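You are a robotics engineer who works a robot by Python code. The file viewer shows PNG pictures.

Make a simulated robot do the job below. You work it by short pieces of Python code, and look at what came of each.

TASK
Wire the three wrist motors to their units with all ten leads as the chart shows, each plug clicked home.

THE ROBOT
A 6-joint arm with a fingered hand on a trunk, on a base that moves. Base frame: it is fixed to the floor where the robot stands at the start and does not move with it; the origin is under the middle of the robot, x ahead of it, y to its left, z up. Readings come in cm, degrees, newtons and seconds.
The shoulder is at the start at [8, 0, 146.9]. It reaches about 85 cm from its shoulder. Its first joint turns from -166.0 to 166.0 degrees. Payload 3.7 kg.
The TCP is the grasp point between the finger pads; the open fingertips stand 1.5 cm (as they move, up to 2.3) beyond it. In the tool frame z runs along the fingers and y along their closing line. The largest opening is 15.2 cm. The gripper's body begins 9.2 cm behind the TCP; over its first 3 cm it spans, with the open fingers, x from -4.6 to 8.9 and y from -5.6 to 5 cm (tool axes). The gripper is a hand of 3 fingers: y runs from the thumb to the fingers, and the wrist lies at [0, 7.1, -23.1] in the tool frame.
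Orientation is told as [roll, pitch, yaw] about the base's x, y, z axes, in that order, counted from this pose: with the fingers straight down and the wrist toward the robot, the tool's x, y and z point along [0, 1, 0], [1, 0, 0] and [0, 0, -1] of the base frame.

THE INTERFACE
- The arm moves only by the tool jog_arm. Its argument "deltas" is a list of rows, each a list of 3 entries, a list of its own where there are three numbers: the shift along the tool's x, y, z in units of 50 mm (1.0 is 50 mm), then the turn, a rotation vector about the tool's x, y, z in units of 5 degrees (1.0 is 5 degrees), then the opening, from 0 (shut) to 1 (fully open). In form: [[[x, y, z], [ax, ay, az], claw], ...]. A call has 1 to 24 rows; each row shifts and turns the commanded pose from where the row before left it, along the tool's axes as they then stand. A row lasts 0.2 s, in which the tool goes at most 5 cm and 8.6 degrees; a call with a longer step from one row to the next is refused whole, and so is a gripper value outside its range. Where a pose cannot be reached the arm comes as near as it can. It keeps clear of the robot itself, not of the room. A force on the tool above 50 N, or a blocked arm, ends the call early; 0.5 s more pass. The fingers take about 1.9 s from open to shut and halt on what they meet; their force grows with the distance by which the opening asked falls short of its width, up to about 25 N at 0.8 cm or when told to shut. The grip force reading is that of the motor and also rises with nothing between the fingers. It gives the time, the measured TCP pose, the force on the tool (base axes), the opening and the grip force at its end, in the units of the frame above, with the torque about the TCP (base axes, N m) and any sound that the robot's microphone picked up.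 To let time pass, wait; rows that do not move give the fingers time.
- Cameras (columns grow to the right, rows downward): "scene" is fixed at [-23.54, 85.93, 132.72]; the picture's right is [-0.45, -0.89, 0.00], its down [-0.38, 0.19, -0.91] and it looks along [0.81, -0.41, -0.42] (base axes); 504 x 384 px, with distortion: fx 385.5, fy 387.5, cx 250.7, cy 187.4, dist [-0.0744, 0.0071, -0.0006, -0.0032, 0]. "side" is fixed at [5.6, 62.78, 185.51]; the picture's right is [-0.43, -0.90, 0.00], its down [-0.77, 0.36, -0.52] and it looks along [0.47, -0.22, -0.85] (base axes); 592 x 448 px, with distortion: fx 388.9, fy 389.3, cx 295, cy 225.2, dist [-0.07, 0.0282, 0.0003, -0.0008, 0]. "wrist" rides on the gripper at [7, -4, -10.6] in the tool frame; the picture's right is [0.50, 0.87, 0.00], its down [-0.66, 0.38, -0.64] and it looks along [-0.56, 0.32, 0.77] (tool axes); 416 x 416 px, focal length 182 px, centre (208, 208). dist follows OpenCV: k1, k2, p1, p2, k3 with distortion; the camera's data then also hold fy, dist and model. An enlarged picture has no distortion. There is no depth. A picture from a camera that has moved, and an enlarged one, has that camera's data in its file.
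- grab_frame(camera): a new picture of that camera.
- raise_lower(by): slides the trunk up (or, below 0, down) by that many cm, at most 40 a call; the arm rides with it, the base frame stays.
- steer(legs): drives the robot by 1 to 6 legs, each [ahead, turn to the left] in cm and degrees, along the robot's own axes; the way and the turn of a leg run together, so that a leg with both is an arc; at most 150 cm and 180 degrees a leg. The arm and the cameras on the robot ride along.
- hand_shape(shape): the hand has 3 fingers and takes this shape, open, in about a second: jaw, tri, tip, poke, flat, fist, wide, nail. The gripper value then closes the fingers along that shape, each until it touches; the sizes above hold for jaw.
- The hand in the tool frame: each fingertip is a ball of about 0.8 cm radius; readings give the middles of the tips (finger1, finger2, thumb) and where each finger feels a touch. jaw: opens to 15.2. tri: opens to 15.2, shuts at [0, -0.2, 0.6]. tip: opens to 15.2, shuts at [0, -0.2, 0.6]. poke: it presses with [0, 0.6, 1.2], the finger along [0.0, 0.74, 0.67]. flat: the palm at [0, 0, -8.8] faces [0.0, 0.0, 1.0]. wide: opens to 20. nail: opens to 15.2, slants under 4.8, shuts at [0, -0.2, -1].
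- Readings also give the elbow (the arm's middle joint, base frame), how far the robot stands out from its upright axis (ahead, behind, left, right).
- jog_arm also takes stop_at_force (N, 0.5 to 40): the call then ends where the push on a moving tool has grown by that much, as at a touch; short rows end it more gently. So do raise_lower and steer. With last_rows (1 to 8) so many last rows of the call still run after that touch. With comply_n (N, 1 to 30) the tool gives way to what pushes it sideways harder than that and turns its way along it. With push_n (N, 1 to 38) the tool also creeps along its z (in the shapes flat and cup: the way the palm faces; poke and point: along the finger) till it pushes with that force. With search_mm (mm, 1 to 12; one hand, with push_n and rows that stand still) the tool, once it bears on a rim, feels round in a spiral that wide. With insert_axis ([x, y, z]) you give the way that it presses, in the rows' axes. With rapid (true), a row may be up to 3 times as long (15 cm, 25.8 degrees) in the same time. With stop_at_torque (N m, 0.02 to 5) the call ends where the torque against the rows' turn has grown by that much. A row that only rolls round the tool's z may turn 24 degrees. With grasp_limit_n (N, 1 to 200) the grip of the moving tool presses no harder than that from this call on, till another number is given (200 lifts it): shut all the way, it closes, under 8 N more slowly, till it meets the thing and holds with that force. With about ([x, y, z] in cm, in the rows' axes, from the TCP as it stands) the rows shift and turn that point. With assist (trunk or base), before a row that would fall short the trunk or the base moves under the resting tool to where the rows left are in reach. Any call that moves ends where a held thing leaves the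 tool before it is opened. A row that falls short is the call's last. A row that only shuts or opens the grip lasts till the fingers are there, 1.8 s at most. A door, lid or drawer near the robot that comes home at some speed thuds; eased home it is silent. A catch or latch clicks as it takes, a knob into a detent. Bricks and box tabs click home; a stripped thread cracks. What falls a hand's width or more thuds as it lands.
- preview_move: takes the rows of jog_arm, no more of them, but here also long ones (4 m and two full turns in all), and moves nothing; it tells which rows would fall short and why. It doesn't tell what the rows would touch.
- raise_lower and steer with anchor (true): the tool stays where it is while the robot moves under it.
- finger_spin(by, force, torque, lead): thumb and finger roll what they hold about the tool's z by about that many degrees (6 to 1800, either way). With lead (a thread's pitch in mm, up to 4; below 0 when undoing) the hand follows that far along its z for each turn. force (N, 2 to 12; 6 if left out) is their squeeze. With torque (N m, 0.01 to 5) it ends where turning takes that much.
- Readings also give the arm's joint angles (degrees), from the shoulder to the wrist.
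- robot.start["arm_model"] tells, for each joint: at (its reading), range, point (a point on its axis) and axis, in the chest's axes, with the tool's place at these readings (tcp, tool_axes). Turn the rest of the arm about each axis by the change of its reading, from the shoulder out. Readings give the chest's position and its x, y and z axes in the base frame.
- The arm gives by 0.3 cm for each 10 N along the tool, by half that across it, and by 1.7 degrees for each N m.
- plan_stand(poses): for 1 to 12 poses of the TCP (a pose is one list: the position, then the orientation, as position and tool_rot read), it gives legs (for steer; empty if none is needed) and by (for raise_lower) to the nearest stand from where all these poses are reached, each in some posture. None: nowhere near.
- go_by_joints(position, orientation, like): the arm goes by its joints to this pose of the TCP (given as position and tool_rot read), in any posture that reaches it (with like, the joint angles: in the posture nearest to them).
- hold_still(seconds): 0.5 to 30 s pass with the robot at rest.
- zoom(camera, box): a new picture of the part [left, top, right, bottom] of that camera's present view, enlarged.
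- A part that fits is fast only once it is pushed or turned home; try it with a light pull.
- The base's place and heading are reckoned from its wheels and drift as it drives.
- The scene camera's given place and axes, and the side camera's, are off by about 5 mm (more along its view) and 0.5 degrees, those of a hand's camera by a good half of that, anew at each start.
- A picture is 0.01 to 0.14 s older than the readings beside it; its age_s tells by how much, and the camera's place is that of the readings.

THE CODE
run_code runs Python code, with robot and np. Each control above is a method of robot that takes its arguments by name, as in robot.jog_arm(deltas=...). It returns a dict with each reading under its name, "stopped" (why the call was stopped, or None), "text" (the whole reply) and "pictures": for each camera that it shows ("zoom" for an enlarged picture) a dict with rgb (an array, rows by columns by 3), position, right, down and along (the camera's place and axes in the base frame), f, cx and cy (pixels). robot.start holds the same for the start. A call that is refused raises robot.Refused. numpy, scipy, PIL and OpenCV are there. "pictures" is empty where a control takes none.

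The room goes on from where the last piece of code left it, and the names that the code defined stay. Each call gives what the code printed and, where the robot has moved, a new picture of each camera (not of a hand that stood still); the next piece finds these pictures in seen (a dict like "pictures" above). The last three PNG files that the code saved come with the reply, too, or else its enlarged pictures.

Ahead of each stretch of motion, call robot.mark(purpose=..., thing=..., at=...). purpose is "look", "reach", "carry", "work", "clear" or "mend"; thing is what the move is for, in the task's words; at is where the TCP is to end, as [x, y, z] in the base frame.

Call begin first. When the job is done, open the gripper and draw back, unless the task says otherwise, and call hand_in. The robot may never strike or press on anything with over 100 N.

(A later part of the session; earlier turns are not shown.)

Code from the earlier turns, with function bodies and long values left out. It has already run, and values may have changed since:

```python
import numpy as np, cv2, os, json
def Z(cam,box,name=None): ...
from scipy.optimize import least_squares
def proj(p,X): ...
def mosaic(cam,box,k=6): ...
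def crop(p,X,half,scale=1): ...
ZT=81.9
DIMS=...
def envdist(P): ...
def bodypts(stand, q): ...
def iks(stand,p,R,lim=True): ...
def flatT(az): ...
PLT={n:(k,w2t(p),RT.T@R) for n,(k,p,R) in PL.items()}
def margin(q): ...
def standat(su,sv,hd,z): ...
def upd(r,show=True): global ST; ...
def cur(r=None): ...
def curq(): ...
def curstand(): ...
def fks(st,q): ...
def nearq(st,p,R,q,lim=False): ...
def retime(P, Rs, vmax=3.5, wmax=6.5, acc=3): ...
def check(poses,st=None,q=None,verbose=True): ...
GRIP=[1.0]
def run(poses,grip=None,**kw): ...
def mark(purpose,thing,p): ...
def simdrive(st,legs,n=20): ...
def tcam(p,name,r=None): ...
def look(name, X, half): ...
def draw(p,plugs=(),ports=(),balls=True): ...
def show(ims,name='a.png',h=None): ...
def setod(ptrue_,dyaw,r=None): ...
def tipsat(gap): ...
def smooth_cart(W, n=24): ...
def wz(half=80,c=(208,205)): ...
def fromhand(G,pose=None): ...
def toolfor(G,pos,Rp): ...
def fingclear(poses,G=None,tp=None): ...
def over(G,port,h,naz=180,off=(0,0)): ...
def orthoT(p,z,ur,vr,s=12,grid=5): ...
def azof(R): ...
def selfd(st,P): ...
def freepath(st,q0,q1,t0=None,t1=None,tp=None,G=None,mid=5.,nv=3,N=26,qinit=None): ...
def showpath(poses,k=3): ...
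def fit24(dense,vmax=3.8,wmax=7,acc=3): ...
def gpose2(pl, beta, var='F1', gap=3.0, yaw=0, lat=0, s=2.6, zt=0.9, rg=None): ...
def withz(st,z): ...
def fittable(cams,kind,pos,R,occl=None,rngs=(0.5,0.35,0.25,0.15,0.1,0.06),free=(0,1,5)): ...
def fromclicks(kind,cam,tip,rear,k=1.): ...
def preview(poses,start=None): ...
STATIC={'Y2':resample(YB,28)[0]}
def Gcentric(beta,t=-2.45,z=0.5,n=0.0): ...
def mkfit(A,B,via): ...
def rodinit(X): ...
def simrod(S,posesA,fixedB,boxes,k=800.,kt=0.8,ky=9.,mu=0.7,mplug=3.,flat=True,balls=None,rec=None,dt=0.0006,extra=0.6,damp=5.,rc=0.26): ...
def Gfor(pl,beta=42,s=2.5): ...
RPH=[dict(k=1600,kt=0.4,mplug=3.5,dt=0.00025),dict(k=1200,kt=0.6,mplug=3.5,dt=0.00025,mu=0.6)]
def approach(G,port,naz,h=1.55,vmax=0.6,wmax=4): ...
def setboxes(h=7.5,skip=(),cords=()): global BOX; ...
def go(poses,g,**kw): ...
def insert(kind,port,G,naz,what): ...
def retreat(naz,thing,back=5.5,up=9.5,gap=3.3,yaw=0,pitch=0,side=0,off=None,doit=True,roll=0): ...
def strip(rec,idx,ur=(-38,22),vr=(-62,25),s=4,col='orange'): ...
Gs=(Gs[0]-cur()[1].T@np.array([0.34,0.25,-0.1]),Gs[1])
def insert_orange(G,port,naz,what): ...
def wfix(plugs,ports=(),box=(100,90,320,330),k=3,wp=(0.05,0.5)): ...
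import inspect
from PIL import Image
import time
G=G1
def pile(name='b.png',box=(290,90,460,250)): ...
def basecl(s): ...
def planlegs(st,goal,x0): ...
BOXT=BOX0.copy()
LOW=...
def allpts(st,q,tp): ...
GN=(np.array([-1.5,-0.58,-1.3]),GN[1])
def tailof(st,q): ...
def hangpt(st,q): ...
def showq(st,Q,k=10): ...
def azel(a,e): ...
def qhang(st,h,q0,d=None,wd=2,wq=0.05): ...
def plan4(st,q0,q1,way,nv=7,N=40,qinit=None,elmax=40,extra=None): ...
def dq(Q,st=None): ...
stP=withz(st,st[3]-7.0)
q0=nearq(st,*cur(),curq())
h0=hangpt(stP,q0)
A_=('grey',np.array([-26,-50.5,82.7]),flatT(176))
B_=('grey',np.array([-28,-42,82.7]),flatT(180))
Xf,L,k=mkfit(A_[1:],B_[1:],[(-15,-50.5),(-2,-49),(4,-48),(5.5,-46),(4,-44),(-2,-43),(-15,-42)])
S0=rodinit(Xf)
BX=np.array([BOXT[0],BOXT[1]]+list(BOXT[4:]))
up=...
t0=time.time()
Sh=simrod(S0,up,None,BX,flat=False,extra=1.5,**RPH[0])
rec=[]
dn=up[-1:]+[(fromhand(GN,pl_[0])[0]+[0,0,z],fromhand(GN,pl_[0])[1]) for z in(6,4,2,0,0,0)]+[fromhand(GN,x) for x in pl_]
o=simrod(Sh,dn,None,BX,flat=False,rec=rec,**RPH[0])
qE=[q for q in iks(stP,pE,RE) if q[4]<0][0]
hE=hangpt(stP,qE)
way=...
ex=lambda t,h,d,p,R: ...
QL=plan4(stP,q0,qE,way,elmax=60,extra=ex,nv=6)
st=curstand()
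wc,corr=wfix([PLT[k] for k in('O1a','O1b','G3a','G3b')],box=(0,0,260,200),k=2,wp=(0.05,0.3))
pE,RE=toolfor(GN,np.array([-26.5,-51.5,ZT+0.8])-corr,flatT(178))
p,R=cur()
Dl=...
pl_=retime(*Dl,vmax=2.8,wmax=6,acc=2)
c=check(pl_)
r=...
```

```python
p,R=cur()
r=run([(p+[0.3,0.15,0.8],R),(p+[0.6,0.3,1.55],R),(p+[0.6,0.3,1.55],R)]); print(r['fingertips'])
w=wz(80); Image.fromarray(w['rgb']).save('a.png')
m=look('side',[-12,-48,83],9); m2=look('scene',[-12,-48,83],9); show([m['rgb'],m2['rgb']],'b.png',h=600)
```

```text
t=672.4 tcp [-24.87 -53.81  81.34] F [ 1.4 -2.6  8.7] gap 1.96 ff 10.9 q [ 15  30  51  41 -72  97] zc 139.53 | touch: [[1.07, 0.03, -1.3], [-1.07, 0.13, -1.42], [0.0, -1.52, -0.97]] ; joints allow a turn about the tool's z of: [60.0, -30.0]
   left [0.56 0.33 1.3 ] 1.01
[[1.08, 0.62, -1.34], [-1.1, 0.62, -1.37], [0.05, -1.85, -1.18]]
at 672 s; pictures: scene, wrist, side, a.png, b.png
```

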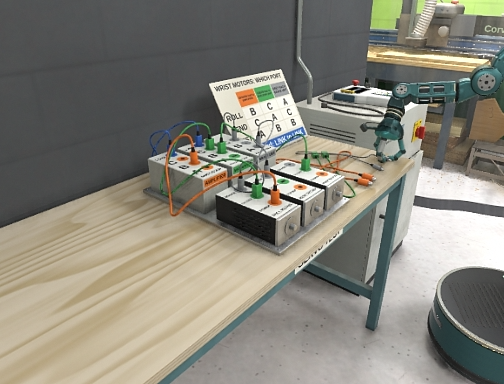

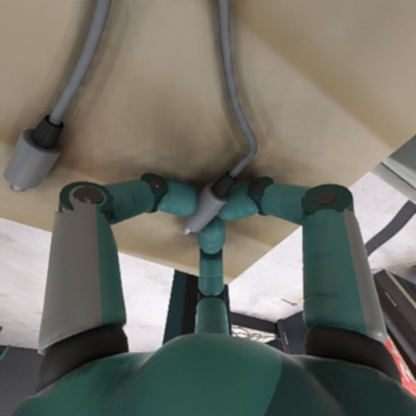

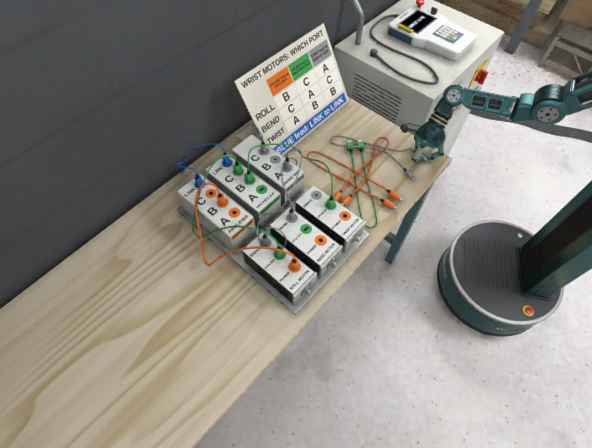

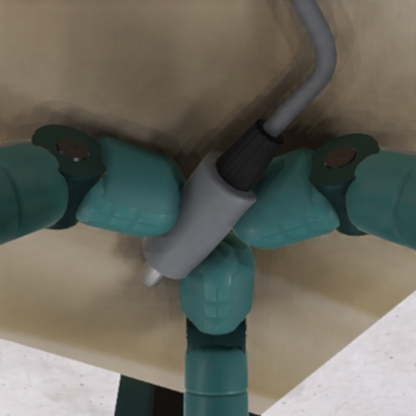

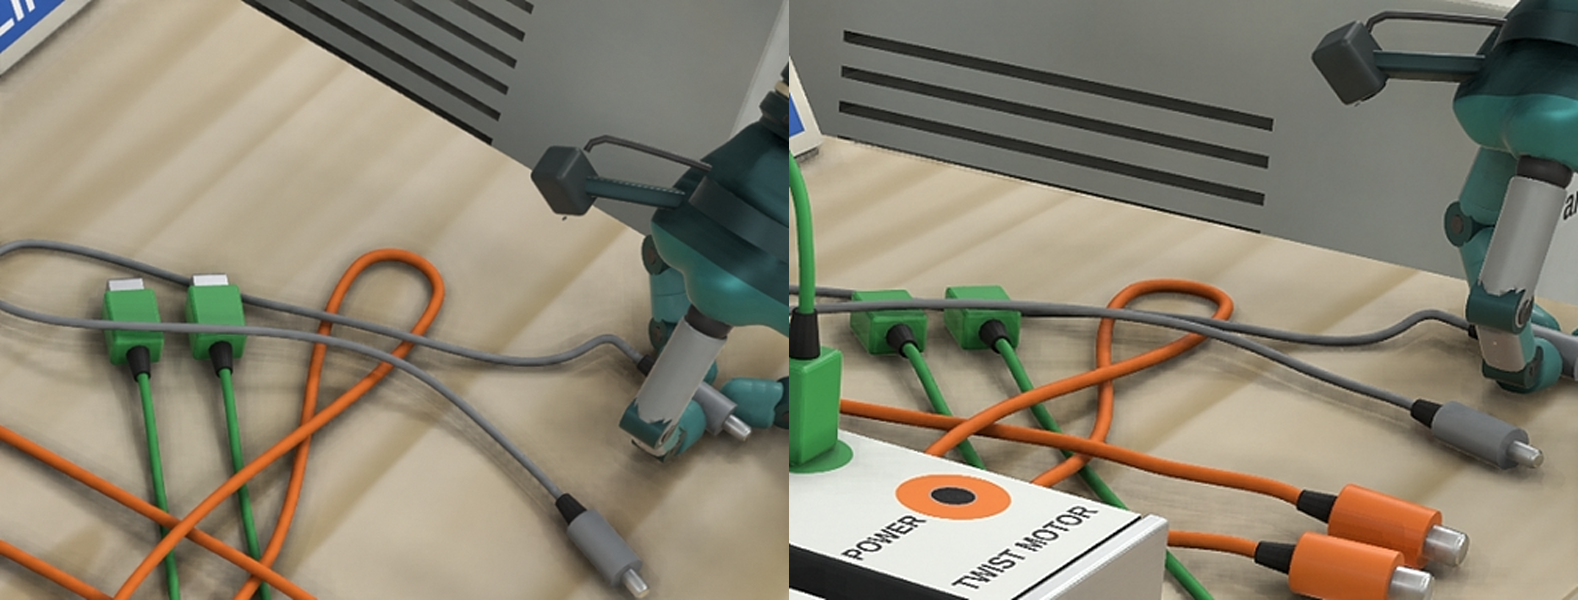

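```python
p,R=cur(); mark('clear','grey TWIST lead, laid back on the table',p+[0,0,12])
r=run([(p+[0,0,0.3],R)]+[(p+[0,0,0.35],R)]*3,grip=3.6/15.2)
p,R=cur(); r=run([(p+[0,0,z],R) for z in(0.7,2.0,4.0,6.5,9,11,12)],grip=3.6/15.2)
ms,mc=pile(box=(300,90,470,240))
```

```text
t=673.7 tcp [-25.09 -53.72  81.37] F [-0.2 -0.1  4.6] gap 4.53 ff 0.1 q [ 15  30  52  40 -73  98] zc 139.6 | mean force: [0.3, -0.43, 3.29] ; touch: [[2.4, 1.39, -0.35], [-2.21, 1.32, -0.31], [0.08, -2.79, -0.27]] ; joints allow a turn about the tool's z of: [60.0, -30.0]
   left [ 0.21 -0.09  0.32] 0.33
t=675.6 tcp [-25.02 -53.81  93.34] F [-1.2 -1.6 -0.2] gap 3.57 ff 0.0 q [ 15  29  80  38 -94 115] zc 139.49 | joints allow a turn about the tool's z of: [50.0, -40.0]
   left [-0.06  0.09  0.03] 0.22
at 676 s; pictures: scene, wrist, side, b.png
```

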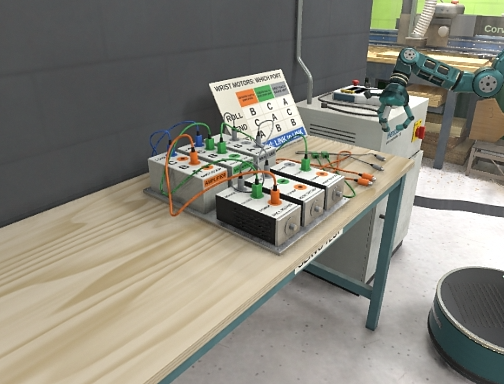

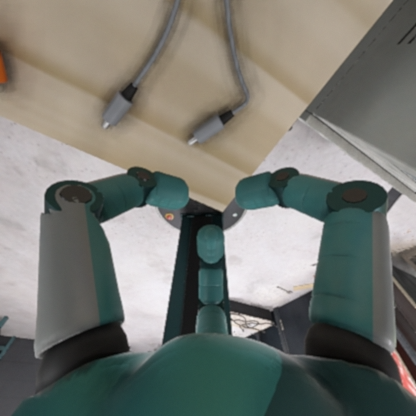

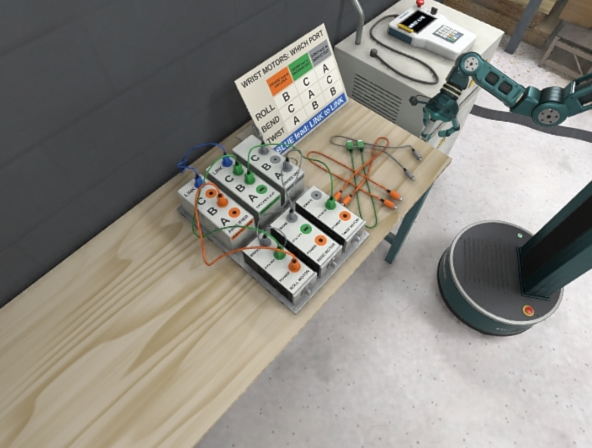

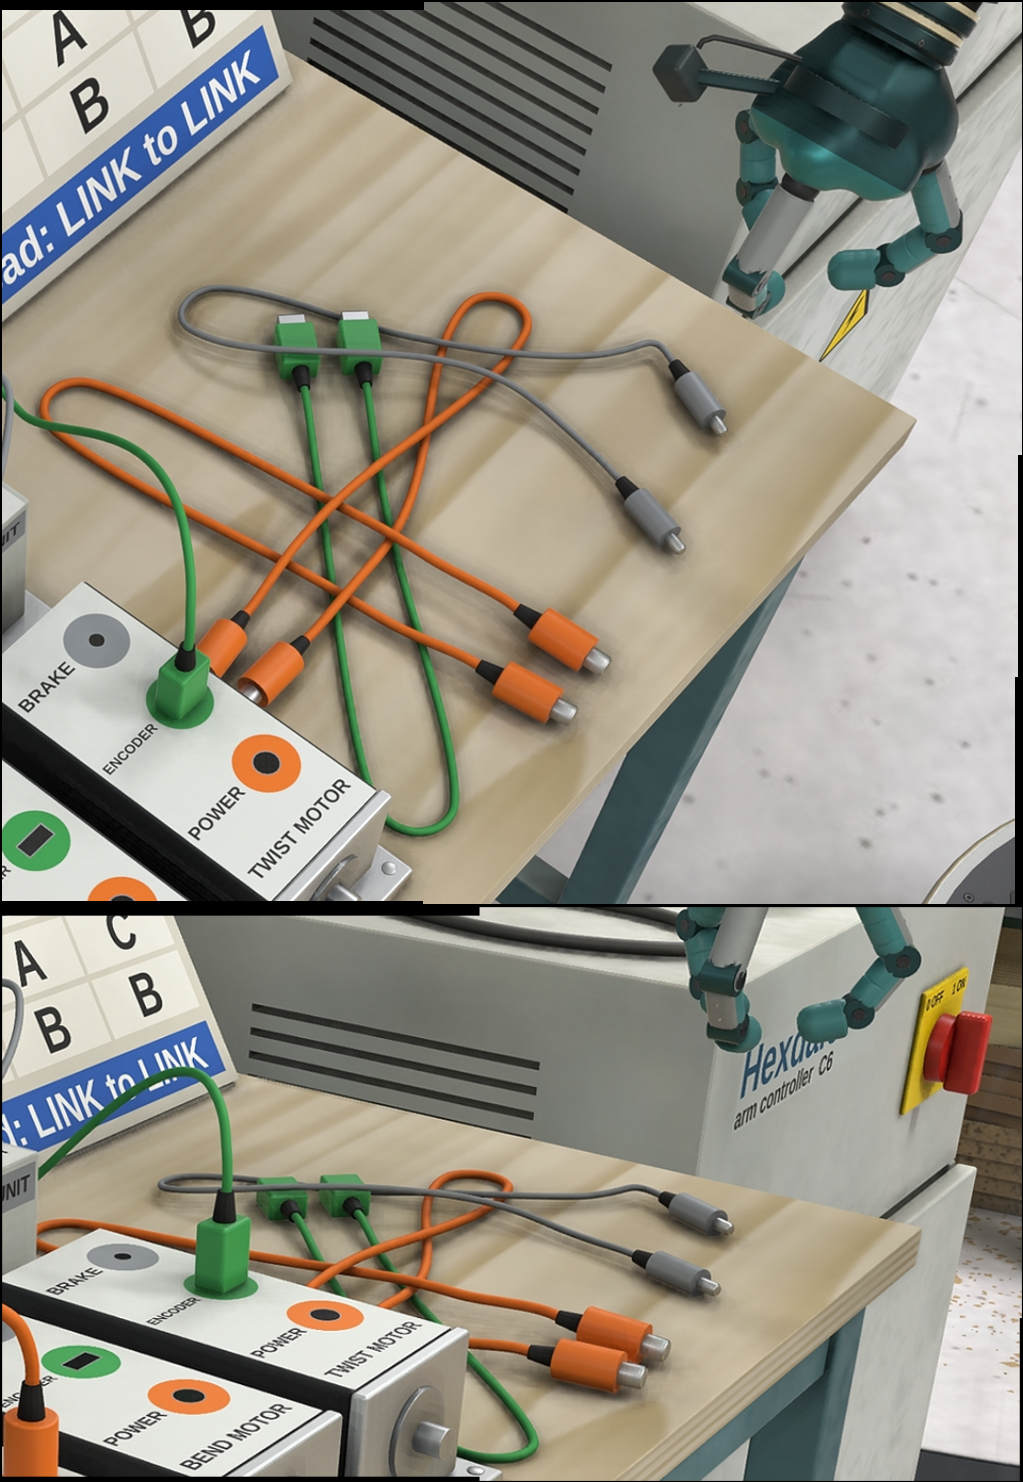

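```python
mc2=tcam(mosaic('scene',[290,130,420,205]),'scene')
clk=dict(Y3b=((723,433),(672,360)),Y3a=((684,553),(620,479)),O1b=((607,666),(517,608)),O1a=((575,715),(478,664)))
ims=[]
for n,(a_,b_) in clk.items():
    kind='grey' if n[0]=='Y' else 'orange'; pl=fromclicks(kind,ms,a_,b_)
    cs=[crop(c_,pl[1]-1.5*pl[2][:,2],80,2.5) for c_ in(ms,mc2)]
    pl,e=fittable(cs,kind,pl[1],pl[2],free=(0,1,5)); PLT[n]=pl; print(n,pl[1].round(2),round(azof(pl[2]),1),round(e,3)); ims.append(np.vstack([draw(c_,[pl],[],False) for c_ in cs]))
show(ims,'a.png',h=640)
for n in('G3a','G3b'):
    pl=PLT[n]; cs=[crop(c_,pl[1]-1.5*pl[2][:,2],80,2.5) for c_ in(ms,mc2)]; pl,e=fittable(cs,'green',pl[1],pl[2],free=(0,1,5),rngs=(0.3,0.2,0.1,0.06)); print(n,pl[1].round(2),round(azof(pl[2]),1),round(e,3),PLT[n][1].round(2)); PLT[n]=pl
Image.fromarray(orthoT(ms,ZT+0.5,(-36,12),(-62,-12),s=18)).save('b.png')
```

```text
Y3b [-25.3  -51.51  82.62] 152.6 0.008
Y3a [-28.19 -42.4   82.62] 159.9 0.009
O1b [-29.49 -32.3   82.91] -179.6 0.014
O1a [-30.04 -28.28  82.91] -173.3 0.006
G3a [ -2.84 -40.38  82.67] -43.6 0.011 [ -2.71 -40.24  82.67]
G3b [ -5.48 -43.15  82.67] -45.2 0.012 [ -5.5  -43.13  82.67]
at 676 s; pictures: a.png, b.png
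```

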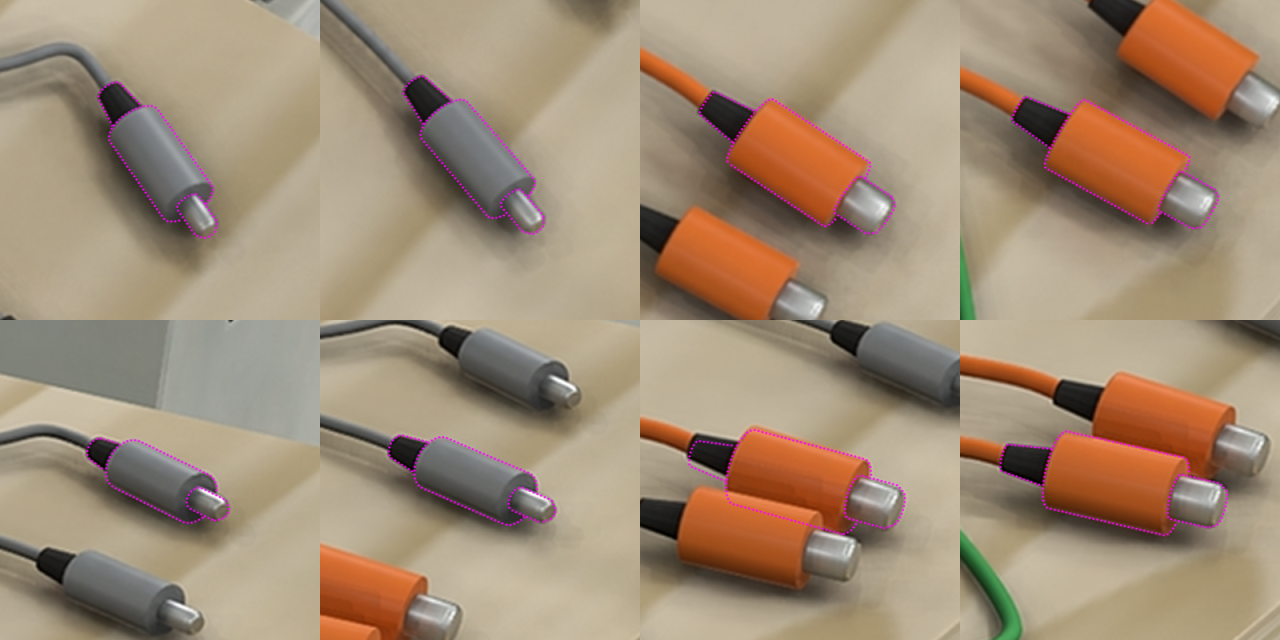

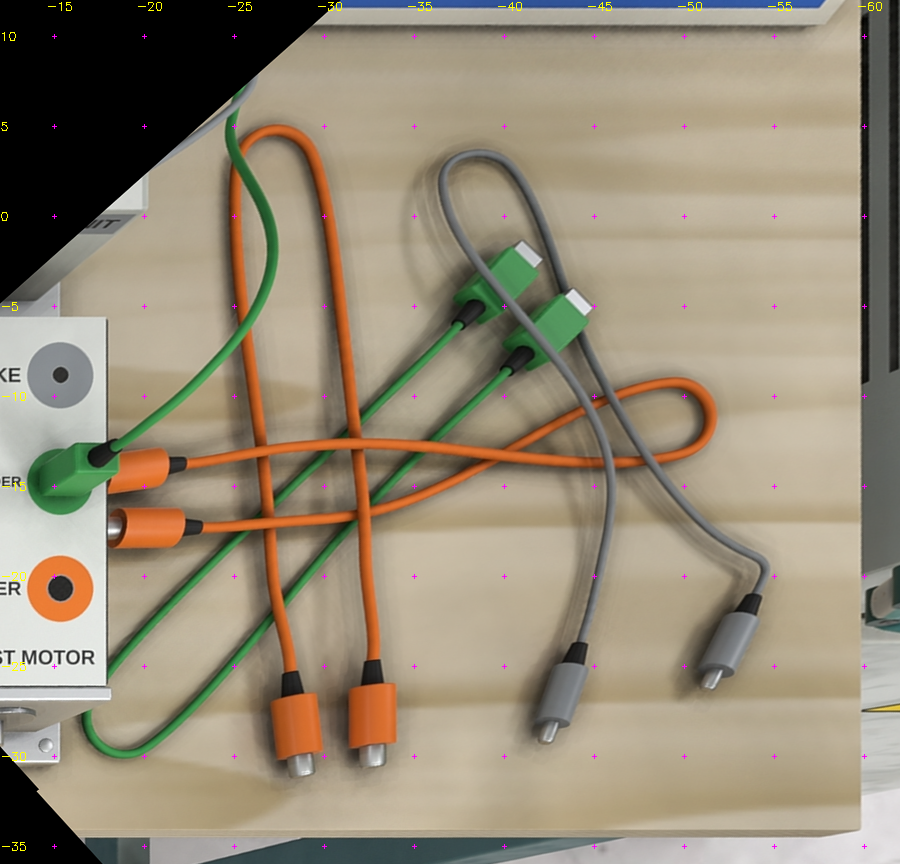

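```python
for n,(u,v,az) in dict(O2a=(-14.2,-17.9,97),O2b=(-17.3,-18.7,90)).items():
    pl=('orange',np.array([u,v,ZT+1.01]),flatT(az)); cs=[crop(ms,pl[1]-1.5*pl[2][:,2],80,2.5)]
    pl,e=fittable(cs,'orange',pl[1],pl[2],free=(0,1,5),rngs=(0.4,0.3,0.2,0.1,0.06)); PLT[n]=pl; print(n,pl[1].round(2),round(azof(pl[2]),1),round(e,3))
m=look('side',[-15,-27,83],7); show([draw(crop(ms,np.array([-15,-21,83.]),110,2.7),[PLT['O2a'],PLT['O2b']],[],False),m['rgb']],'a.png',h=700)
Ggrey=G; print('Gs',Gs); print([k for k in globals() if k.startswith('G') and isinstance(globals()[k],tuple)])
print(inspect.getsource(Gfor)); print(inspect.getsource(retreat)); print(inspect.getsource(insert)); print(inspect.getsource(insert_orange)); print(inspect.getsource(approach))
```

```text
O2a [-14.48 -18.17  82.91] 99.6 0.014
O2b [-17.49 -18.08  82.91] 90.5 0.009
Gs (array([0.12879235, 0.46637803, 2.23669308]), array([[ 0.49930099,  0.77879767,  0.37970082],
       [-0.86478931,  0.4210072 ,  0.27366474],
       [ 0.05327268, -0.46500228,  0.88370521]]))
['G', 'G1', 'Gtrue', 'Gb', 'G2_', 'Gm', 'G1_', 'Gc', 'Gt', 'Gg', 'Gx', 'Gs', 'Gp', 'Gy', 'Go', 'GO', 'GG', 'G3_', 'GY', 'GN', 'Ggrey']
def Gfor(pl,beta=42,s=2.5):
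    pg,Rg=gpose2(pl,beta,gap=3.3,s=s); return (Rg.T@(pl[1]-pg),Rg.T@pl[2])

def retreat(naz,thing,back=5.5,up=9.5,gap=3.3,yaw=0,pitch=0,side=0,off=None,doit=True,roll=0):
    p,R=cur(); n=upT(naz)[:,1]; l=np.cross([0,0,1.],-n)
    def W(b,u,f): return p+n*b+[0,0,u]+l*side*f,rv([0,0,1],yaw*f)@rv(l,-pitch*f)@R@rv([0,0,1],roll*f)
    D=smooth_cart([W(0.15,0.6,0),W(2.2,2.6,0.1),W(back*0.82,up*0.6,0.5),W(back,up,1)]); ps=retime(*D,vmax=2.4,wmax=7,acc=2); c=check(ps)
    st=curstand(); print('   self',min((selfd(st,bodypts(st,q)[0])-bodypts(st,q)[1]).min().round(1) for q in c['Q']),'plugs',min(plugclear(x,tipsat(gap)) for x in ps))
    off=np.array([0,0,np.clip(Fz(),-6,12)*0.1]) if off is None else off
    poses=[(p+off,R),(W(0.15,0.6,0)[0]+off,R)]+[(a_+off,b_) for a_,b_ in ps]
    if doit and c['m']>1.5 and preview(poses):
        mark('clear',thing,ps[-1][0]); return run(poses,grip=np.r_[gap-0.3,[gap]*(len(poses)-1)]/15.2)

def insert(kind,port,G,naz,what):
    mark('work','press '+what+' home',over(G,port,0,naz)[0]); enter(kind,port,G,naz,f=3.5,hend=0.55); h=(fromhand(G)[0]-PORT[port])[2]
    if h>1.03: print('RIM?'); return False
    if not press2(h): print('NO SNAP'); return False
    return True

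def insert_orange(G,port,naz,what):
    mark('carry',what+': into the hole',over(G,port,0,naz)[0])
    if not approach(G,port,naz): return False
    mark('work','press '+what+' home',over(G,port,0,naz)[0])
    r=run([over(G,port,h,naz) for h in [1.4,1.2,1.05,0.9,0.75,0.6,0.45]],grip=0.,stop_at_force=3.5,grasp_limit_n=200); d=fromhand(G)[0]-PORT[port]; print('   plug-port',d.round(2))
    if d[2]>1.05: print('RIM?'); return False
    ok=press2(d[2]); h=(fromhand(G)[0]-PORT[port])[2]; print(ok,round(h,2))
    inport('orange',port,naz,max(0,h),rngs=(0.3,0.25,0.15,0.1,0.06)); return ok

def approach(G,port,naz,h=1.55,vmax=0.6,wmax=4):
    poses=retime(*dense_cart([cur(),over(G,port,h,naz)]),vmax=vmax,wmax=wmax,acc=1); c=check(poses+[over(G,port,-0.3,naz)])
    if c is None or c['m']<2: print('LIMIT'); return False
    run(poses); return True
at 676 s; pictures: a.png
```

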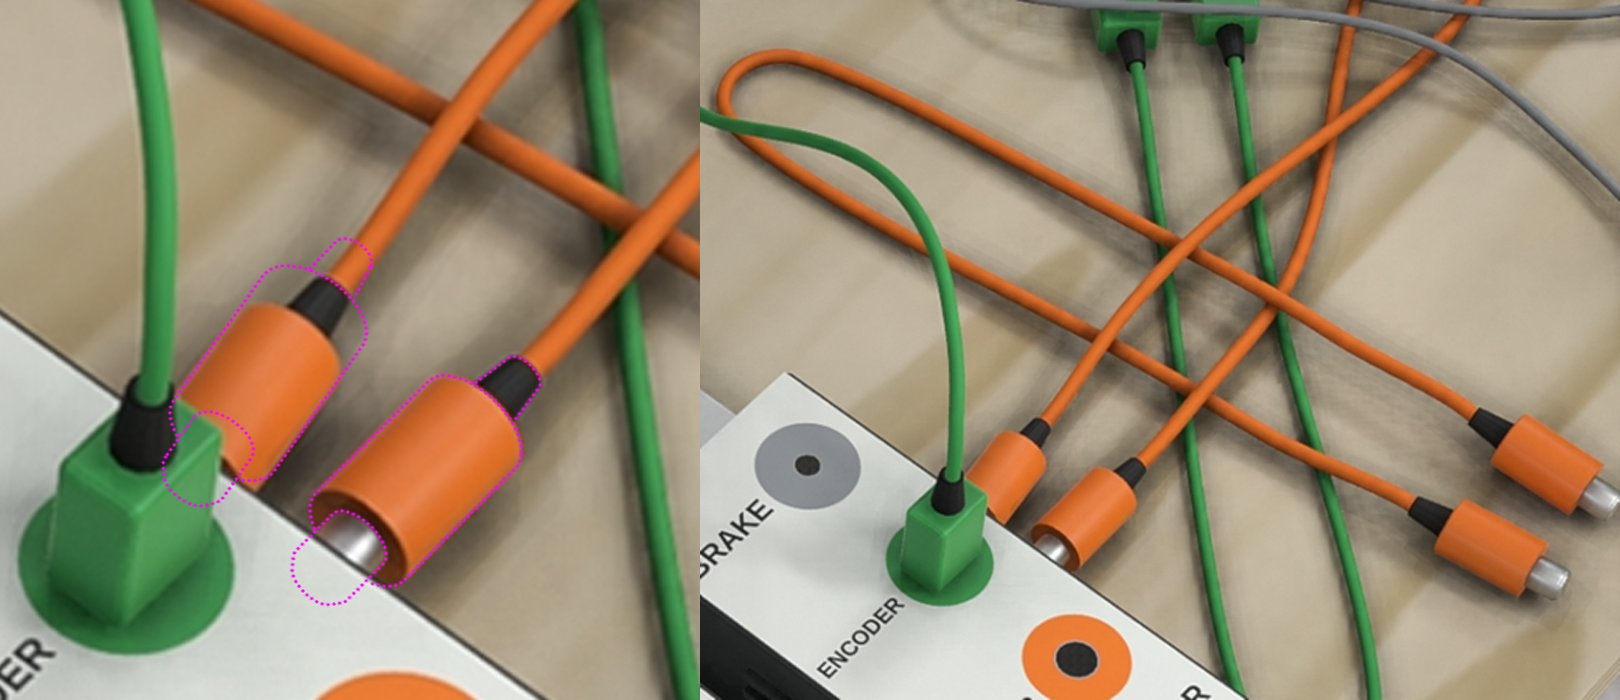

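```python
pl=('orange',np.array([-14.55,-17.2,ZT+1.01]),flatT(99)); cs=[crop(ms,pl[1]-1.5*pl[2][:,2],80,2.5)]
pl,e=fittable(cs,'orange',pl[1],pl[2],free=(0,1,5),rngs=(0.25,0.2,0.1,0.06)); PLT['O2a']=pl; print(pl[1].round(2),round(azof(pl[2]),1),e)
X=np.array([-15.5,-31,82.5]); a=crop(look('side',X,3),X,60,6); b=crop(look('scene',X,3),X,60,6); 
w=tcam(Z('wrist',[0,0,100,100]),'wrist')
show([a['rgb'],b['rgb']],'a.png')
```

```text
[-14.57 -17.23  82.91] 97.9 0.007280473414432031
at 676 s; pictures: a.png
```

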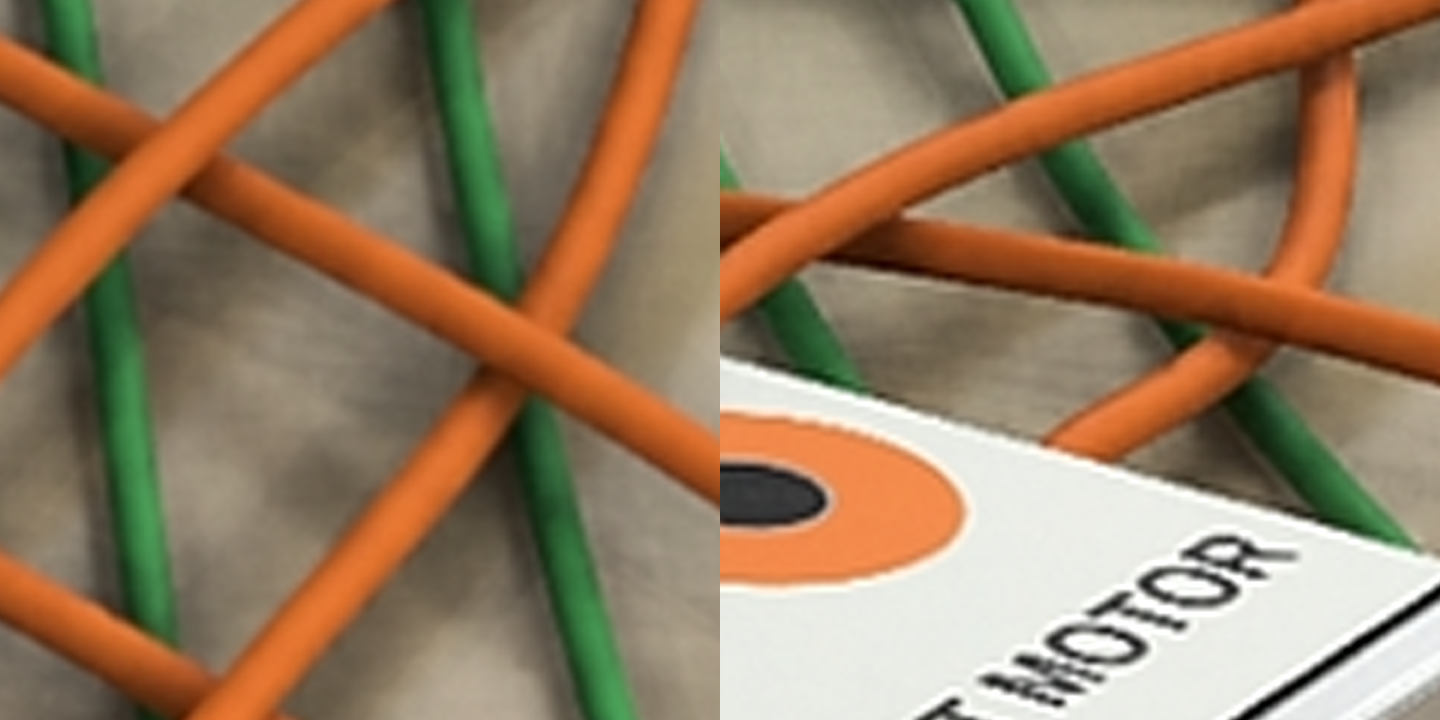

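```python
BOX0=np.vstack([BOXT,LOW[1:]]); BOX0[0,4]=74.3; BOX0[3]=LOW[4]; setboxes()
def flatpl(kind,u,v,az): return (kind,np.array([u,v,ZT+DIMS[kind][1]/2]),flatT(az))
Gcg=Gcentric(16,t=-2.5); Ggr=Gfor(PLT['G3a'])
TASK={}
for n in('Y3b','Y3a','G3a','G3b','O1a','O1b','O2a','O2b'): TASK[n]=[[gpose2(PLT[n],42,gap=3,s=2.4),(gpose2(PLT[n],42,gap=3,s=2.4)[0]+[0,0,3],gpose2(PLT[n],42,gap=3,s=2.4)[1])]]
for az in(180,200,215): TASK['Y3a%d'%az]=[[gpose2(flatpl('grey',-24,-41,az),42,gap=3,s=2.4)]]
def portposes(G,port,naz,cen=False): return [over(G,port,h,naz) for h in(0,3)]+([over(Gcg,port,0,naz)] if cen else [])
TASK['brkB']=[portposes(Ggrey,'brkB',n,True) for n in(215,228)]; TASK['twistB']=[portposes(Ggrey,'twistB',n,True) for n in(225,240)]
TASK['bendE']=[portposes(Ggr,'bendE',180)]; TASK['encA']=[portposes(Ggr,'encA',180)]
for n,zs in dict(twistP=(180,205,230),bendP=(160,180,205),ampA=(180,205),ampC=(215,230)).items(): TASK[n]=[portposes(Gs,n,z) for z in zs]
def okpose(st,x):
    best=None
    for q in iks(st,*x):
        if q[4]<-12 and abs(q[0])<=112 and abs(q[3])<150:
            P_,r_=bodypts(st,q); m=min(margin(q).min(),q[2]-20,q[1]+22,((selfd(st,P_)-r_)[:12].min()-1)*3); 
            if best is None or m>best[0]: best=(m,q)
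    return best
def score(st):
    o={}
    for n,alts in TASK.items():
        b=-99
        for A in alts:
            ms_=[okpose(st,x) for x in A]; b=max(b,min(-99 if m is None else m[0] for m in ms_))
        o[n]=b
    return o
rows=[]
for hd in(-25,0,25):
  for su in(-53,-49,-45,-41):
    for sv in(-36,-32,-28,-24):
        for z in(139.3,143,146.5):
            s=standat(su,sv,hd,z)
            if basecl(s)<1: continue
            o=score(s); rows.append((sum(v>4 for v in o.values()),hd,su,sv,z,[n for n,v in o.items() if v<=4]))
rows.sort(key=lambda r:-r[0]); 
for r_ in rows[:25]: print(r_)
```

```text
(np.int64(16), -25, -49, -24, 143, ['Y3b', 'O2a', 'O2b'])
(np.int64(16), 0, -49, -24, 143, ['Y3b', 'O2a', 'O2b'])
(np.int64(16), 25, -49, -24, 143, ['Y3b', 'O2a', 'O2b'])
(np.int64(14), -25, -49, -28, 143, ['Y3b', 'O1a', 'O2a', 'O2b', 'ampC'])
(np.int64(14), -25, -45, -24, 146.5, ['Y3b', 'O2a', 'O2b', 'twistB', 'twistP'])
(np.int64(14), 0, -49, -28, 143, ['Y3b', 'O1a', 'O2a', 'O2b', 'ampC'])
(np.int64(14), 0, -45, -24, 146.5, ['Y3b', 'O2a', 'O2b', 'twistB', 'twistP'])
(np.int64(14), 25, -45, -24, 146.5, ['Y3b', 'O2a', 'O2b', 'twistB', 'twistP'])
(np.int64(13), -25, -53, -28, 139.3, ['Y3b', 'O1a', 'O1b', 'O2a', 'O2b', 'ampC'])
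(np.int64(13), -25, -53, -24, 139.3, ['Y3b', 'O1a', 'O2a', 'O2b', 'Y3a215', 'ampC'])
(np.int64(13), -25, -53, -24, 143, ['Y3b', 'Y3a', 'O2a', 'O2b', 'Y3a180', 'ampC'])
(np.int64(13), -25, -49, -36, 146.5, ['Y3b', 'O2a', 'Y3a180', 'encA', 'ampA', 'ampC'])
(np.int64(13), -25, -49, -28, 139.3, ['Y3b', 'O1a', 'O1b', 'O2a', 'O2b', 'ampC'])
(np.int64(13), -25, -49, -24, 146.5, ['Y3b', 'Y3a', 'O2a', 'O2b', 'Y3a180', 'ampC'])
(np.int64(13), -25, -45, -36, 146.5, ['Y3b', 'O1a', 'O2b', 'encA', 'ampA', 'ampC'])
(np.int64(13), -25, -45, -32, 139.3, ['Y3a', 'O1a', 'O1b', 'O2a', 'O2b', 'bendE'])
(np.int64(13), -25, -45, -32, 143, ['O1a', 'O1b', 'O2a', 'O2b', 'bendE', 'ampC'])
(np.int64(13), -25, -45, -32, 146.5, ['Y3b', 'O2a', 'O2b', 'bendE', 'ampA', 'ampC'])
(np.int64(13), -25, -45, -24, 143, ['Y3b', 'O2a', 'O2b', 'twistB', 'bendE', 'twistP'])
(np.int64(13), -25, -41, -28, 146.5, ['Y3b', 'O2a', 'O2b', 'twistB', 'bendE', 'twistP'])
(np.int64(13), -25, -41, -24, 146.5, ['Y3b', 'O2a', 'O2b', 'twistB', 'bendE', 'twistP'])
(np.int64(13), 0, -53, -28, 139.3, ['Y3b', 'O1a', 'O1b', 'O2a', 'O2b', 'ampC'])
(np.int64(13), 0, -53, -24, 139.3, ['Y3b', 'O1a', 'O2a', 'O2b', 'Y3a215', 'ampC'])
(np.int64(13), 0, -53, -24, 143, ['Y3b', 'Y3a', 'O2a', 'O2b', 'Y3a180', 'ampC'])
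(np.int64(13), 0, -49, -36, 146.5, ['Y3b', 'O2a', 'Y3a180', 'encA', 'ampA', 'ampC'])
at 676 s; pictures: none, as the robot has not moved
```

```python
for n in('O2a','O2b','Y3b'):
    for su,sv,z in[(-49,-28,143),(-49,-28,147.8),(-45,-32,143),(-45,-32,147.8),(-53,-32,147.8),(-57,-32,143),(-49,-36,147.8)]:
        s=standat(su,sv,0,z); print(n,su,sv,z,[[q.round().astype(int).tolist() for q in iks(s,*gpose2(PLT[n],b,gap=3,s=2.4),lim=False) if abs(q[0])<120 and q[4]<0] for b in(42,50)])
```

```text
O2a -49 -28 143 [[[7, 30, 37, 12, -107, -60]], [[3, 26, 50, 8, -112, -53]]]
O2a -49 -28 147.8 [[], []]
O2a -45 -32 143 [[[2, 19, 57, 16, -114, -53]], [[-2, 17, 65, 12, -117, -46]]]
O2a -45 -32 147.8 [[[2, 27, 31, 15, -97, -58]], [[-2, 21, 46, 11, -103, -49]]]
O2a -53 -32 147.8 [[], []]
O2a -57 -32 143 [[], []]
O2a -49 -36 147.8 [[], []]
O2b -49 -28 143 [[[10, 18, 59, 15, -115, -54]], [[6, 16, 66, 12, -118, -47]]]
O2b -49 -28 147.8 [[[10, 25, 35, 14, -99, -59]], [[6, 20, 48, 11, -104, -50]]]
O2b -45 -32 143 [[[5, 9, 72, 20, -117, -47]], [[0, 8, 78, 16, -119, -40]]]
O2b -45 -32 147.8 [[[5, 13, 55, 18, -105, -52]], [[0, 11, 62, 14, -108, -43]]]
O2b -53 -32 147.8 [[], [[0, 34, 21, 14, -91, -47]]]
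O2b -57 -32 143 [[], [[0, 37, 29, 14, -101, -45]]]
O2b -49 -36 147.8 [[[-2, 23, 38, 22, -97, -48]], [[-6, 20, 48, 18, -101, -39]]]
Y3b -49 -28 143 [[], [[32, 41, 21, -36, -78, -124]]]
Y3b -49 -28 147.8 [[], []]
Y3b -45 -32 143 [[[30, 32, 34, -35, -90, -130]], [[30, 22, 57, -35, -93, -133]]]
Y3b -45 -32 147.8 [[], [[30, 29, 32, -35, -79, -123]]]
Y3b -53 -32 147.8 [[], []]
Y3b -57 -32 143 [[], []]
Y3b -49 -36 147.8 [[], []]
at 676 s; pictures: none, as the robot has not moved
```

```python
for n in('Y3b','Y3a','G3a','G3b','O1a','O1b','O2a','O2b'): TASK[n]=[[gpose2(PLT[n],b,gap=3,s=2.4),(gpose2(PLT[n],b,gap=3,s=2.4)[0]+[0,0,3],gpose2(PLT[n],b,gap=3,s=2.4)[1])] for b in(40,45)]
ZS=[136,139.3,142,144,146,147.8]
out=[]
for su in(-51,-49,-47,-45):
    for sv in(-36,-33,-30,-27,-24):
        O=[score(standat(su,sv,0,z)) for z in ZS]
        zz={n:[int(z) for z,o in zip(ZS,O) if o[n]>3.5] for n in TASK}; bad=[n for n in zz if not zz[n]]
        out.append((len(bad),su,sv,bad,zz))
out.sort(key=lambda x:x[0])
for x in out[:7]: print(x[:4]); print('    ',{k:(v[0],v[-1]) for k,v in x[4].items() if v})
```

```text
(1, -51, -27, ['O2a'])
     {'Y3b': (136, 136), 'Y3a': (139, 144), 'G3a': (136, 147), 'G3b': (136, 147), 'O1a': (142, 147), 'O1b': (142, 147), 'O2b': (146, 147), 'Y3a180': (136, 142), 'Y3a200': (136, 146), 'Y3a215': (139, 147), 'brkB': (136, 147), 'twistB': (136, 147), 'bendE': (136, 147), 'encA': (136, 147), 'twistP': (136, 147), 'bendP': (136, 147), 'ampA': (136, 144), 'ampC': (136, 136)}
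(1, -49, -30, ['O2a'])
     {'Y3b': (136, 139), 'Y3a': (142, 147), 'G3a': (136, 147), 'G3b': (136, 147), 'O1a': (144, 147), 'O1b': (144, 147), 'O2b': (147, 147), 'Y3a180': (136, 144), 'Y3a200': (136, 147), 'Y3a215': (136, 147), 'brkB': (136, 147), 'twistB': (136, 147), 'bendE': (142, 147), 'encA': (136, 147), 'twistP': (136, 147), 'bendP': (136, 147), 'ampA': (136, 142), 'ampC': (136, 136)}
(1, -49, -27, ['O2a'])
     {'Y3b': (136, 136), 'Y3a': (139, 146), 'G3a': (136, 147), 'G3b': (136, 147), 'O1a': (144, 147), 'O1b': (142, 147), 'O2b': (147, 147), 'Y3a180': (136, 144), 'Y3a200': (136, 147), 'Y3a215': (139, 147), 'brkB': (136, 147), 'twistB': (136, 147), 'bendE': (139, 147), 'encA': (136, 147), 'twistP': (136, 147), 'bendP': (136, 147), 'ampA': (136, 146), 'ampC': (136, 139)}
(1, -49, -24, ['O2a'])
     {'Y3b': (136, 136), 'Y3a': (139, 146), 'G3a': (136, 147), 'G3b': (136, 147), 'O1a': (142, 147), 'O1b': (139, 147), 'O2b': (147, 147), 'Y3a180': (136, 144), 'Y3a200': (136, 147), 'Y3a215': (142, 147), 'brkB': (136, 147), 'twistB': (136, 147), 'bendE': (136, 147), 'encA': (136, 147), 'twistP': (142, 147), 'bendP': (136, 147), 'ampA': (136, 147), 'ampC': (136, 142)}
(1, -47, -33, ['ampC'])
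     {'Y3b': (139, 144), 'Y3a': (142, 147), 'G3a': (136, 147), 'G3b': (136, 147), 'O1a': (146, 147), 'O1b': (146, 147), 'O2a': (146, 146), 'O2b': (147, 147), 'Y3a180': (136, 146), 'Y3a200': (136, 147), 'Y3a215': (136, 147), 'brkB': (136, 147), 'twistB': (136, 147), 'bendE': (144, 147), 'encA': (136, 146), 'twistP': (136, 147), 'bendP': (136, 147), 'ampA': (136, 139)}
(1, -47, -30, ['O2a'])
     {'Y3b': (136, 142), 'Y3a': (142, 147), 'G3a': (136, 147), 'G3b': (136, 147), 'O1a': (146, 147), 'O1b': (144, 147), 'O2b': (147, 147), 'Y3a180': (136, 146), 'Y3a200': (136, 147), 'Y3a215': (139, 147), 'brkB': (136, 147), 'twistB': (136, 147), 'bendE': (144, 147), 'encA': (136, 147), 'twistP': (136, 147), 'bendP': (136, 147), 'ampA': (136, 144), 'ampC': (136, 139)}
(1, -45, -36, ['ampC'])
     {'Y3b': (142, 146), 'Y3a': (144, 147), 'G3a': (136, 147), 'G3b': (136, 147), 'O1a': (147, 147), 'O1b': (147, 147), 'O2a': (146, 147), 'O2b': (147, 147), 'Y3a180': (139, 147), 'Y3a200': (136, 147), 'Y3a215': (136, 147), 'brkB': (136, 147), 'twistB': (136, 147), 'bendE': (146, 147), 'encA': (136, 144), 'twistP': (136, 147), 'bendP': (136, 147), 'ampA': (136, 136)}
at 676 s; pictures: none, as the robot has not moved
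```

```python
st=curstand(); stW=standat(-47.3,-31,35,st[3]); print(np.round(stW,1),basecl(stW))
legs,P=planlegs(st,np.array(stW[:3]),[[22,60],[28,-55]])
plb=PLT['Y3b']; pg,Rg=gpose2(plb,42,gap=2.7,s=2.4); tb=plb[2][:,2]
qg=[q for q in iks(stW,pg,Rg) if q[4]<0 and abs(q[0])<120]; print([q.round() for q in qg])
for dz,du in[(8,0),(12,0),(16,0),(20,0)]:
    S_=[q for q in iks(stW,pg+[du,0,dz]-tb,Rg) if q[4]<0 and abs(q[0])<120]
    if not S_: print(dz,'none'); continue
    qP=S_[0]; tpo=tipsat(3)
    def cl_(s,q):
        P_,r_,p,R=allpts(s,q,tpo); return (envdist(P_)-r_).min()
    setboxes(cords=list(STATIC)); print(dz,qP.round(),[round(float(cl_(s,qP)),1) for s in P[::4]],fks(st,qP)[0].round()); setboxes()
```

```text
[-53.9 -35.6  35.  139.2] 1.666762230482508
[[-10.9, 58.4], [59.7, -53.9]] [-54.1 -35.3  34.5 139.2] min base cl 2.1
[array([  65.,   34.,   39.,  -35.,  -96., -134.])]
8 [  65.   31.   62.  -38. -112. -146.] [15.8, 14.5, 14.8, 16.9, 15.2, 14.7, 11.4, 8.7, 7.8, 7.8] [-46. -97.  92.]
12 none
16 none
20 none
at 676 s; pictures: none, as the robot has not moved
```

```python
goal=np.array(standat(-47.5,-30.6,30,0)[:3]); print(goal,basecl(goal))
f=least_squares(lambda x:np.array(simdrive(st,[[3,x[0]],[x[1],x[2]]],10)[-1][:3])-goal,[55,50,-55]); legs=[[3,f.x[0]],[f.x[1],f.x[2]]]; P=simdrive(st,legs); print(np.round(legs,1),[round(basecl(s),1) for s in P[::3]])
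stW=P[-1]
qP=np.array([61,34,72,-38,-106,-140.]); setboxes(cords=list(STATIC)); print([round(float(cl_(s,qP)),1) for s in P[::3]],fks(st,qP)[0].round(),fks(stW,qP)[0].round(),(pg-tb+[0,0,2.8]).round())
q0=nearq(st,*cur(),curq()); seg=freepath(st,q0,qP,t0=(0,0,1),tp=tipsat(3),mid=8,nv=3); setboxes()
poses=retime(*seg,vmax=4.5,wmax=8.4,acc=2); c=check(poses); showpath(poses); print(c['Q'][::3].round())
```

```text
[-54.42820323 -34.6         30.        ] 2.7521866797419925
[[  3.   65.3]
 [ 47.1 -65.3]] [np.float64(20.5), np.float64(20.1), np.float64(19.7), np.float64(19.3), np.float64(19.0), np.float64(18.8), np.float64(18.6), np.float64(17.3), np.float64(15.3), np.float64(13.2), np.float64(10.5), np.float64(7.7), np.float64(5.1), np.float64(2.7)]
[15.1, 12.0, 10.0, 9.5, 11.5, 10.9, 11.1, 11.0, 10.9, 10.9, 10.9, 10.9, 10.9, 10.1] [ -38. -100.   95.] [-16. -58.  95.] [-22. -53.  87.]
  rows 26 margins [103.  72.  40. 126.   4.  32.] hand 14.4 arm 18.4 maxdq 12 end [  61.   34.   72.  -38. -106. -140.]
   [[-25, -54, 93], [-25, -55, 93], [-25, -59, 93], [-25, -65, 92], [-26, -73, 91], [-28, -80, 90], [-30, -87, 90], [-33, -93, 92], [-37, -99, 94]]
[[  15.   29.   81.   38.  -95.  112.]
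 [  14.   23.   90.   35. -100.   89.]
 [  17.   16.   99.   30. -105.   61.]
 [  25.    9.  105.   20. -109.   28.]
 [  36.    6.  106.    8. -110.   -9.]
 [  46.    9.  102.   -5. -111.  -45.]
 [  53.   17.   95.  -17. -111.  -78.]
 [  58.   25.   85.  -28. -109. -109.]
 [  61.   33.   74.  -37. -107. -136.]]
at 676 s; pictures: none, as the robot has not moved
```

```python
print(fingclear(poses,tp=tipsat(8)))
poses=fit24(seg); print(len(poses))
mark('reach','first plug of the grey TWIST lead',pg)
r=upd(robot.hand_shape(shape='jaw')); GRIP[0]=1.0
if preview(poses[:24]):
    r=go(poses,2.7/15.2)
    if not r['stopped']:
        r=upd(robot.steer(legs=[[float(round(a,1)),float(round(b,1))] for a,b in legs])); print(np.round(curstand(),1))
```

```text
6.44
28
t=676.5 tcp [-25.02 -53.81  93.37] F [-0.1  0.9  0. ] gap 14.46 ff 0.0 q [ 15  29  80  38 -94 115] zc 139.49 | 
   preview: every row is in reach
t=677.8 tcp [-25.1  -54.32  93.34] F [-0.3 -1.   0. ] gap 9.01 ff 0.1 q [ 14  24  89  36 -99  93] zc 139.49 | joints allow a turn about the tool's z of: [80.0, -30.0]
   left [ 0.12 -0.12  0.07] 0.12
t=683.3 tcp [-37.9  -99.88  94.8 ] F [-0.4  0.1 -1. ] gap 2.73 ff 0.0 q [  61   34   71  -38 -106 -140] zc 139.49 | joints allow a turn about the tool's z of: [30.0, -40.0]
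   left [-0.1  -0.03  0.12] 0.39
t=689.8 tcp [-15.5  -58.92  94.9 ] F [-0.3  0.6 -0.3] gap 2.73 ff 0.0 q [  61   34   71  -38 -106 -140] zc 139.54 | cut short: leg 2
[-53.7 -35.7  29.6 139.3]
at 690 s; pictures: scene, wrist, side
```

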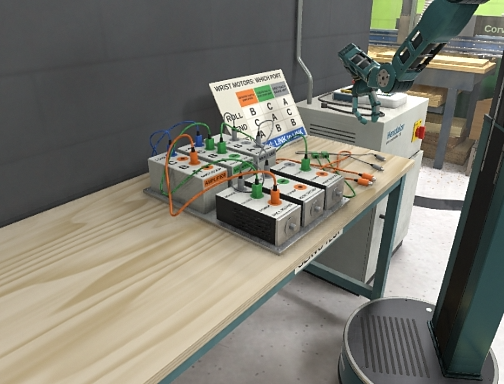

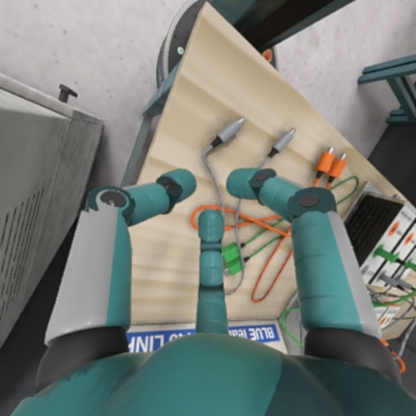

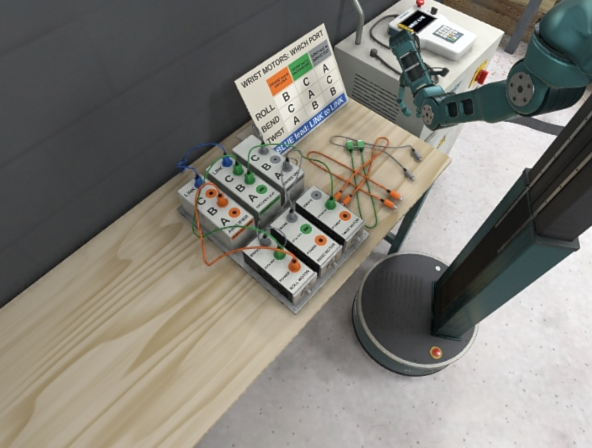

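```python
print(r['text'],r['stopped'])
b1=tcam(mosaic('side',[345,220,485,385],k=4),'side'); im=np.ascontiguousarray(b1['rgb']).copy(); s=curstand()
for k in range(12):
    a=np.radians(s[2]-14.2+30*k); x=proj(b1,np.array([s[0]+23.88*np.cos(a),s[1]+23.88*np.sin(a),24.77])); cv2.circle(im,(int(x[0]),int(x[1])),7,(255,255,0),1)
Image.fromarray(cv2.resize(im,None,fx=1.5,fy=1.5,interpolation=cv2.INTER_CUBIC)).save('a.png')
```

```text
time: 689.8
position: [78.75, -18.96, 95.15]
tool_rot: [25.3, -11.2, 107.9]
force: [-0.5, 0.4, -0.3]
moment: [-0.01, -0.01, 0.06]
finger_gap: 2.73
finger_force: 0.0
shape: jaw
fingertips: [[1.77, 1.14, 0.61], [-1.83, 1.1, 0.53], [0.03, -2.15, 0.58]]
joint angles: [61.0, 34.2, 0.0, 71.3, -37.9, -105.9, -139.5]
elbow: [61.33, -8.91, 113.49]
trunk travel left (down, up): [-75.6, 8.4]
robot x, y, heading: [34.69, -11.82, 51.1]
stands out: [37.4, 26.8, 30.4, 48.8]
chest position: [34.62, -11.54, 139.54]
chest axes: [[0.6242, 0.7813, -0.0006], [-0.7813, 0.6242, 0.0004], [0.0006, 0.0002, 1.0]]
cut short: leg 2 None
at 690 s; pictures: a.png
```

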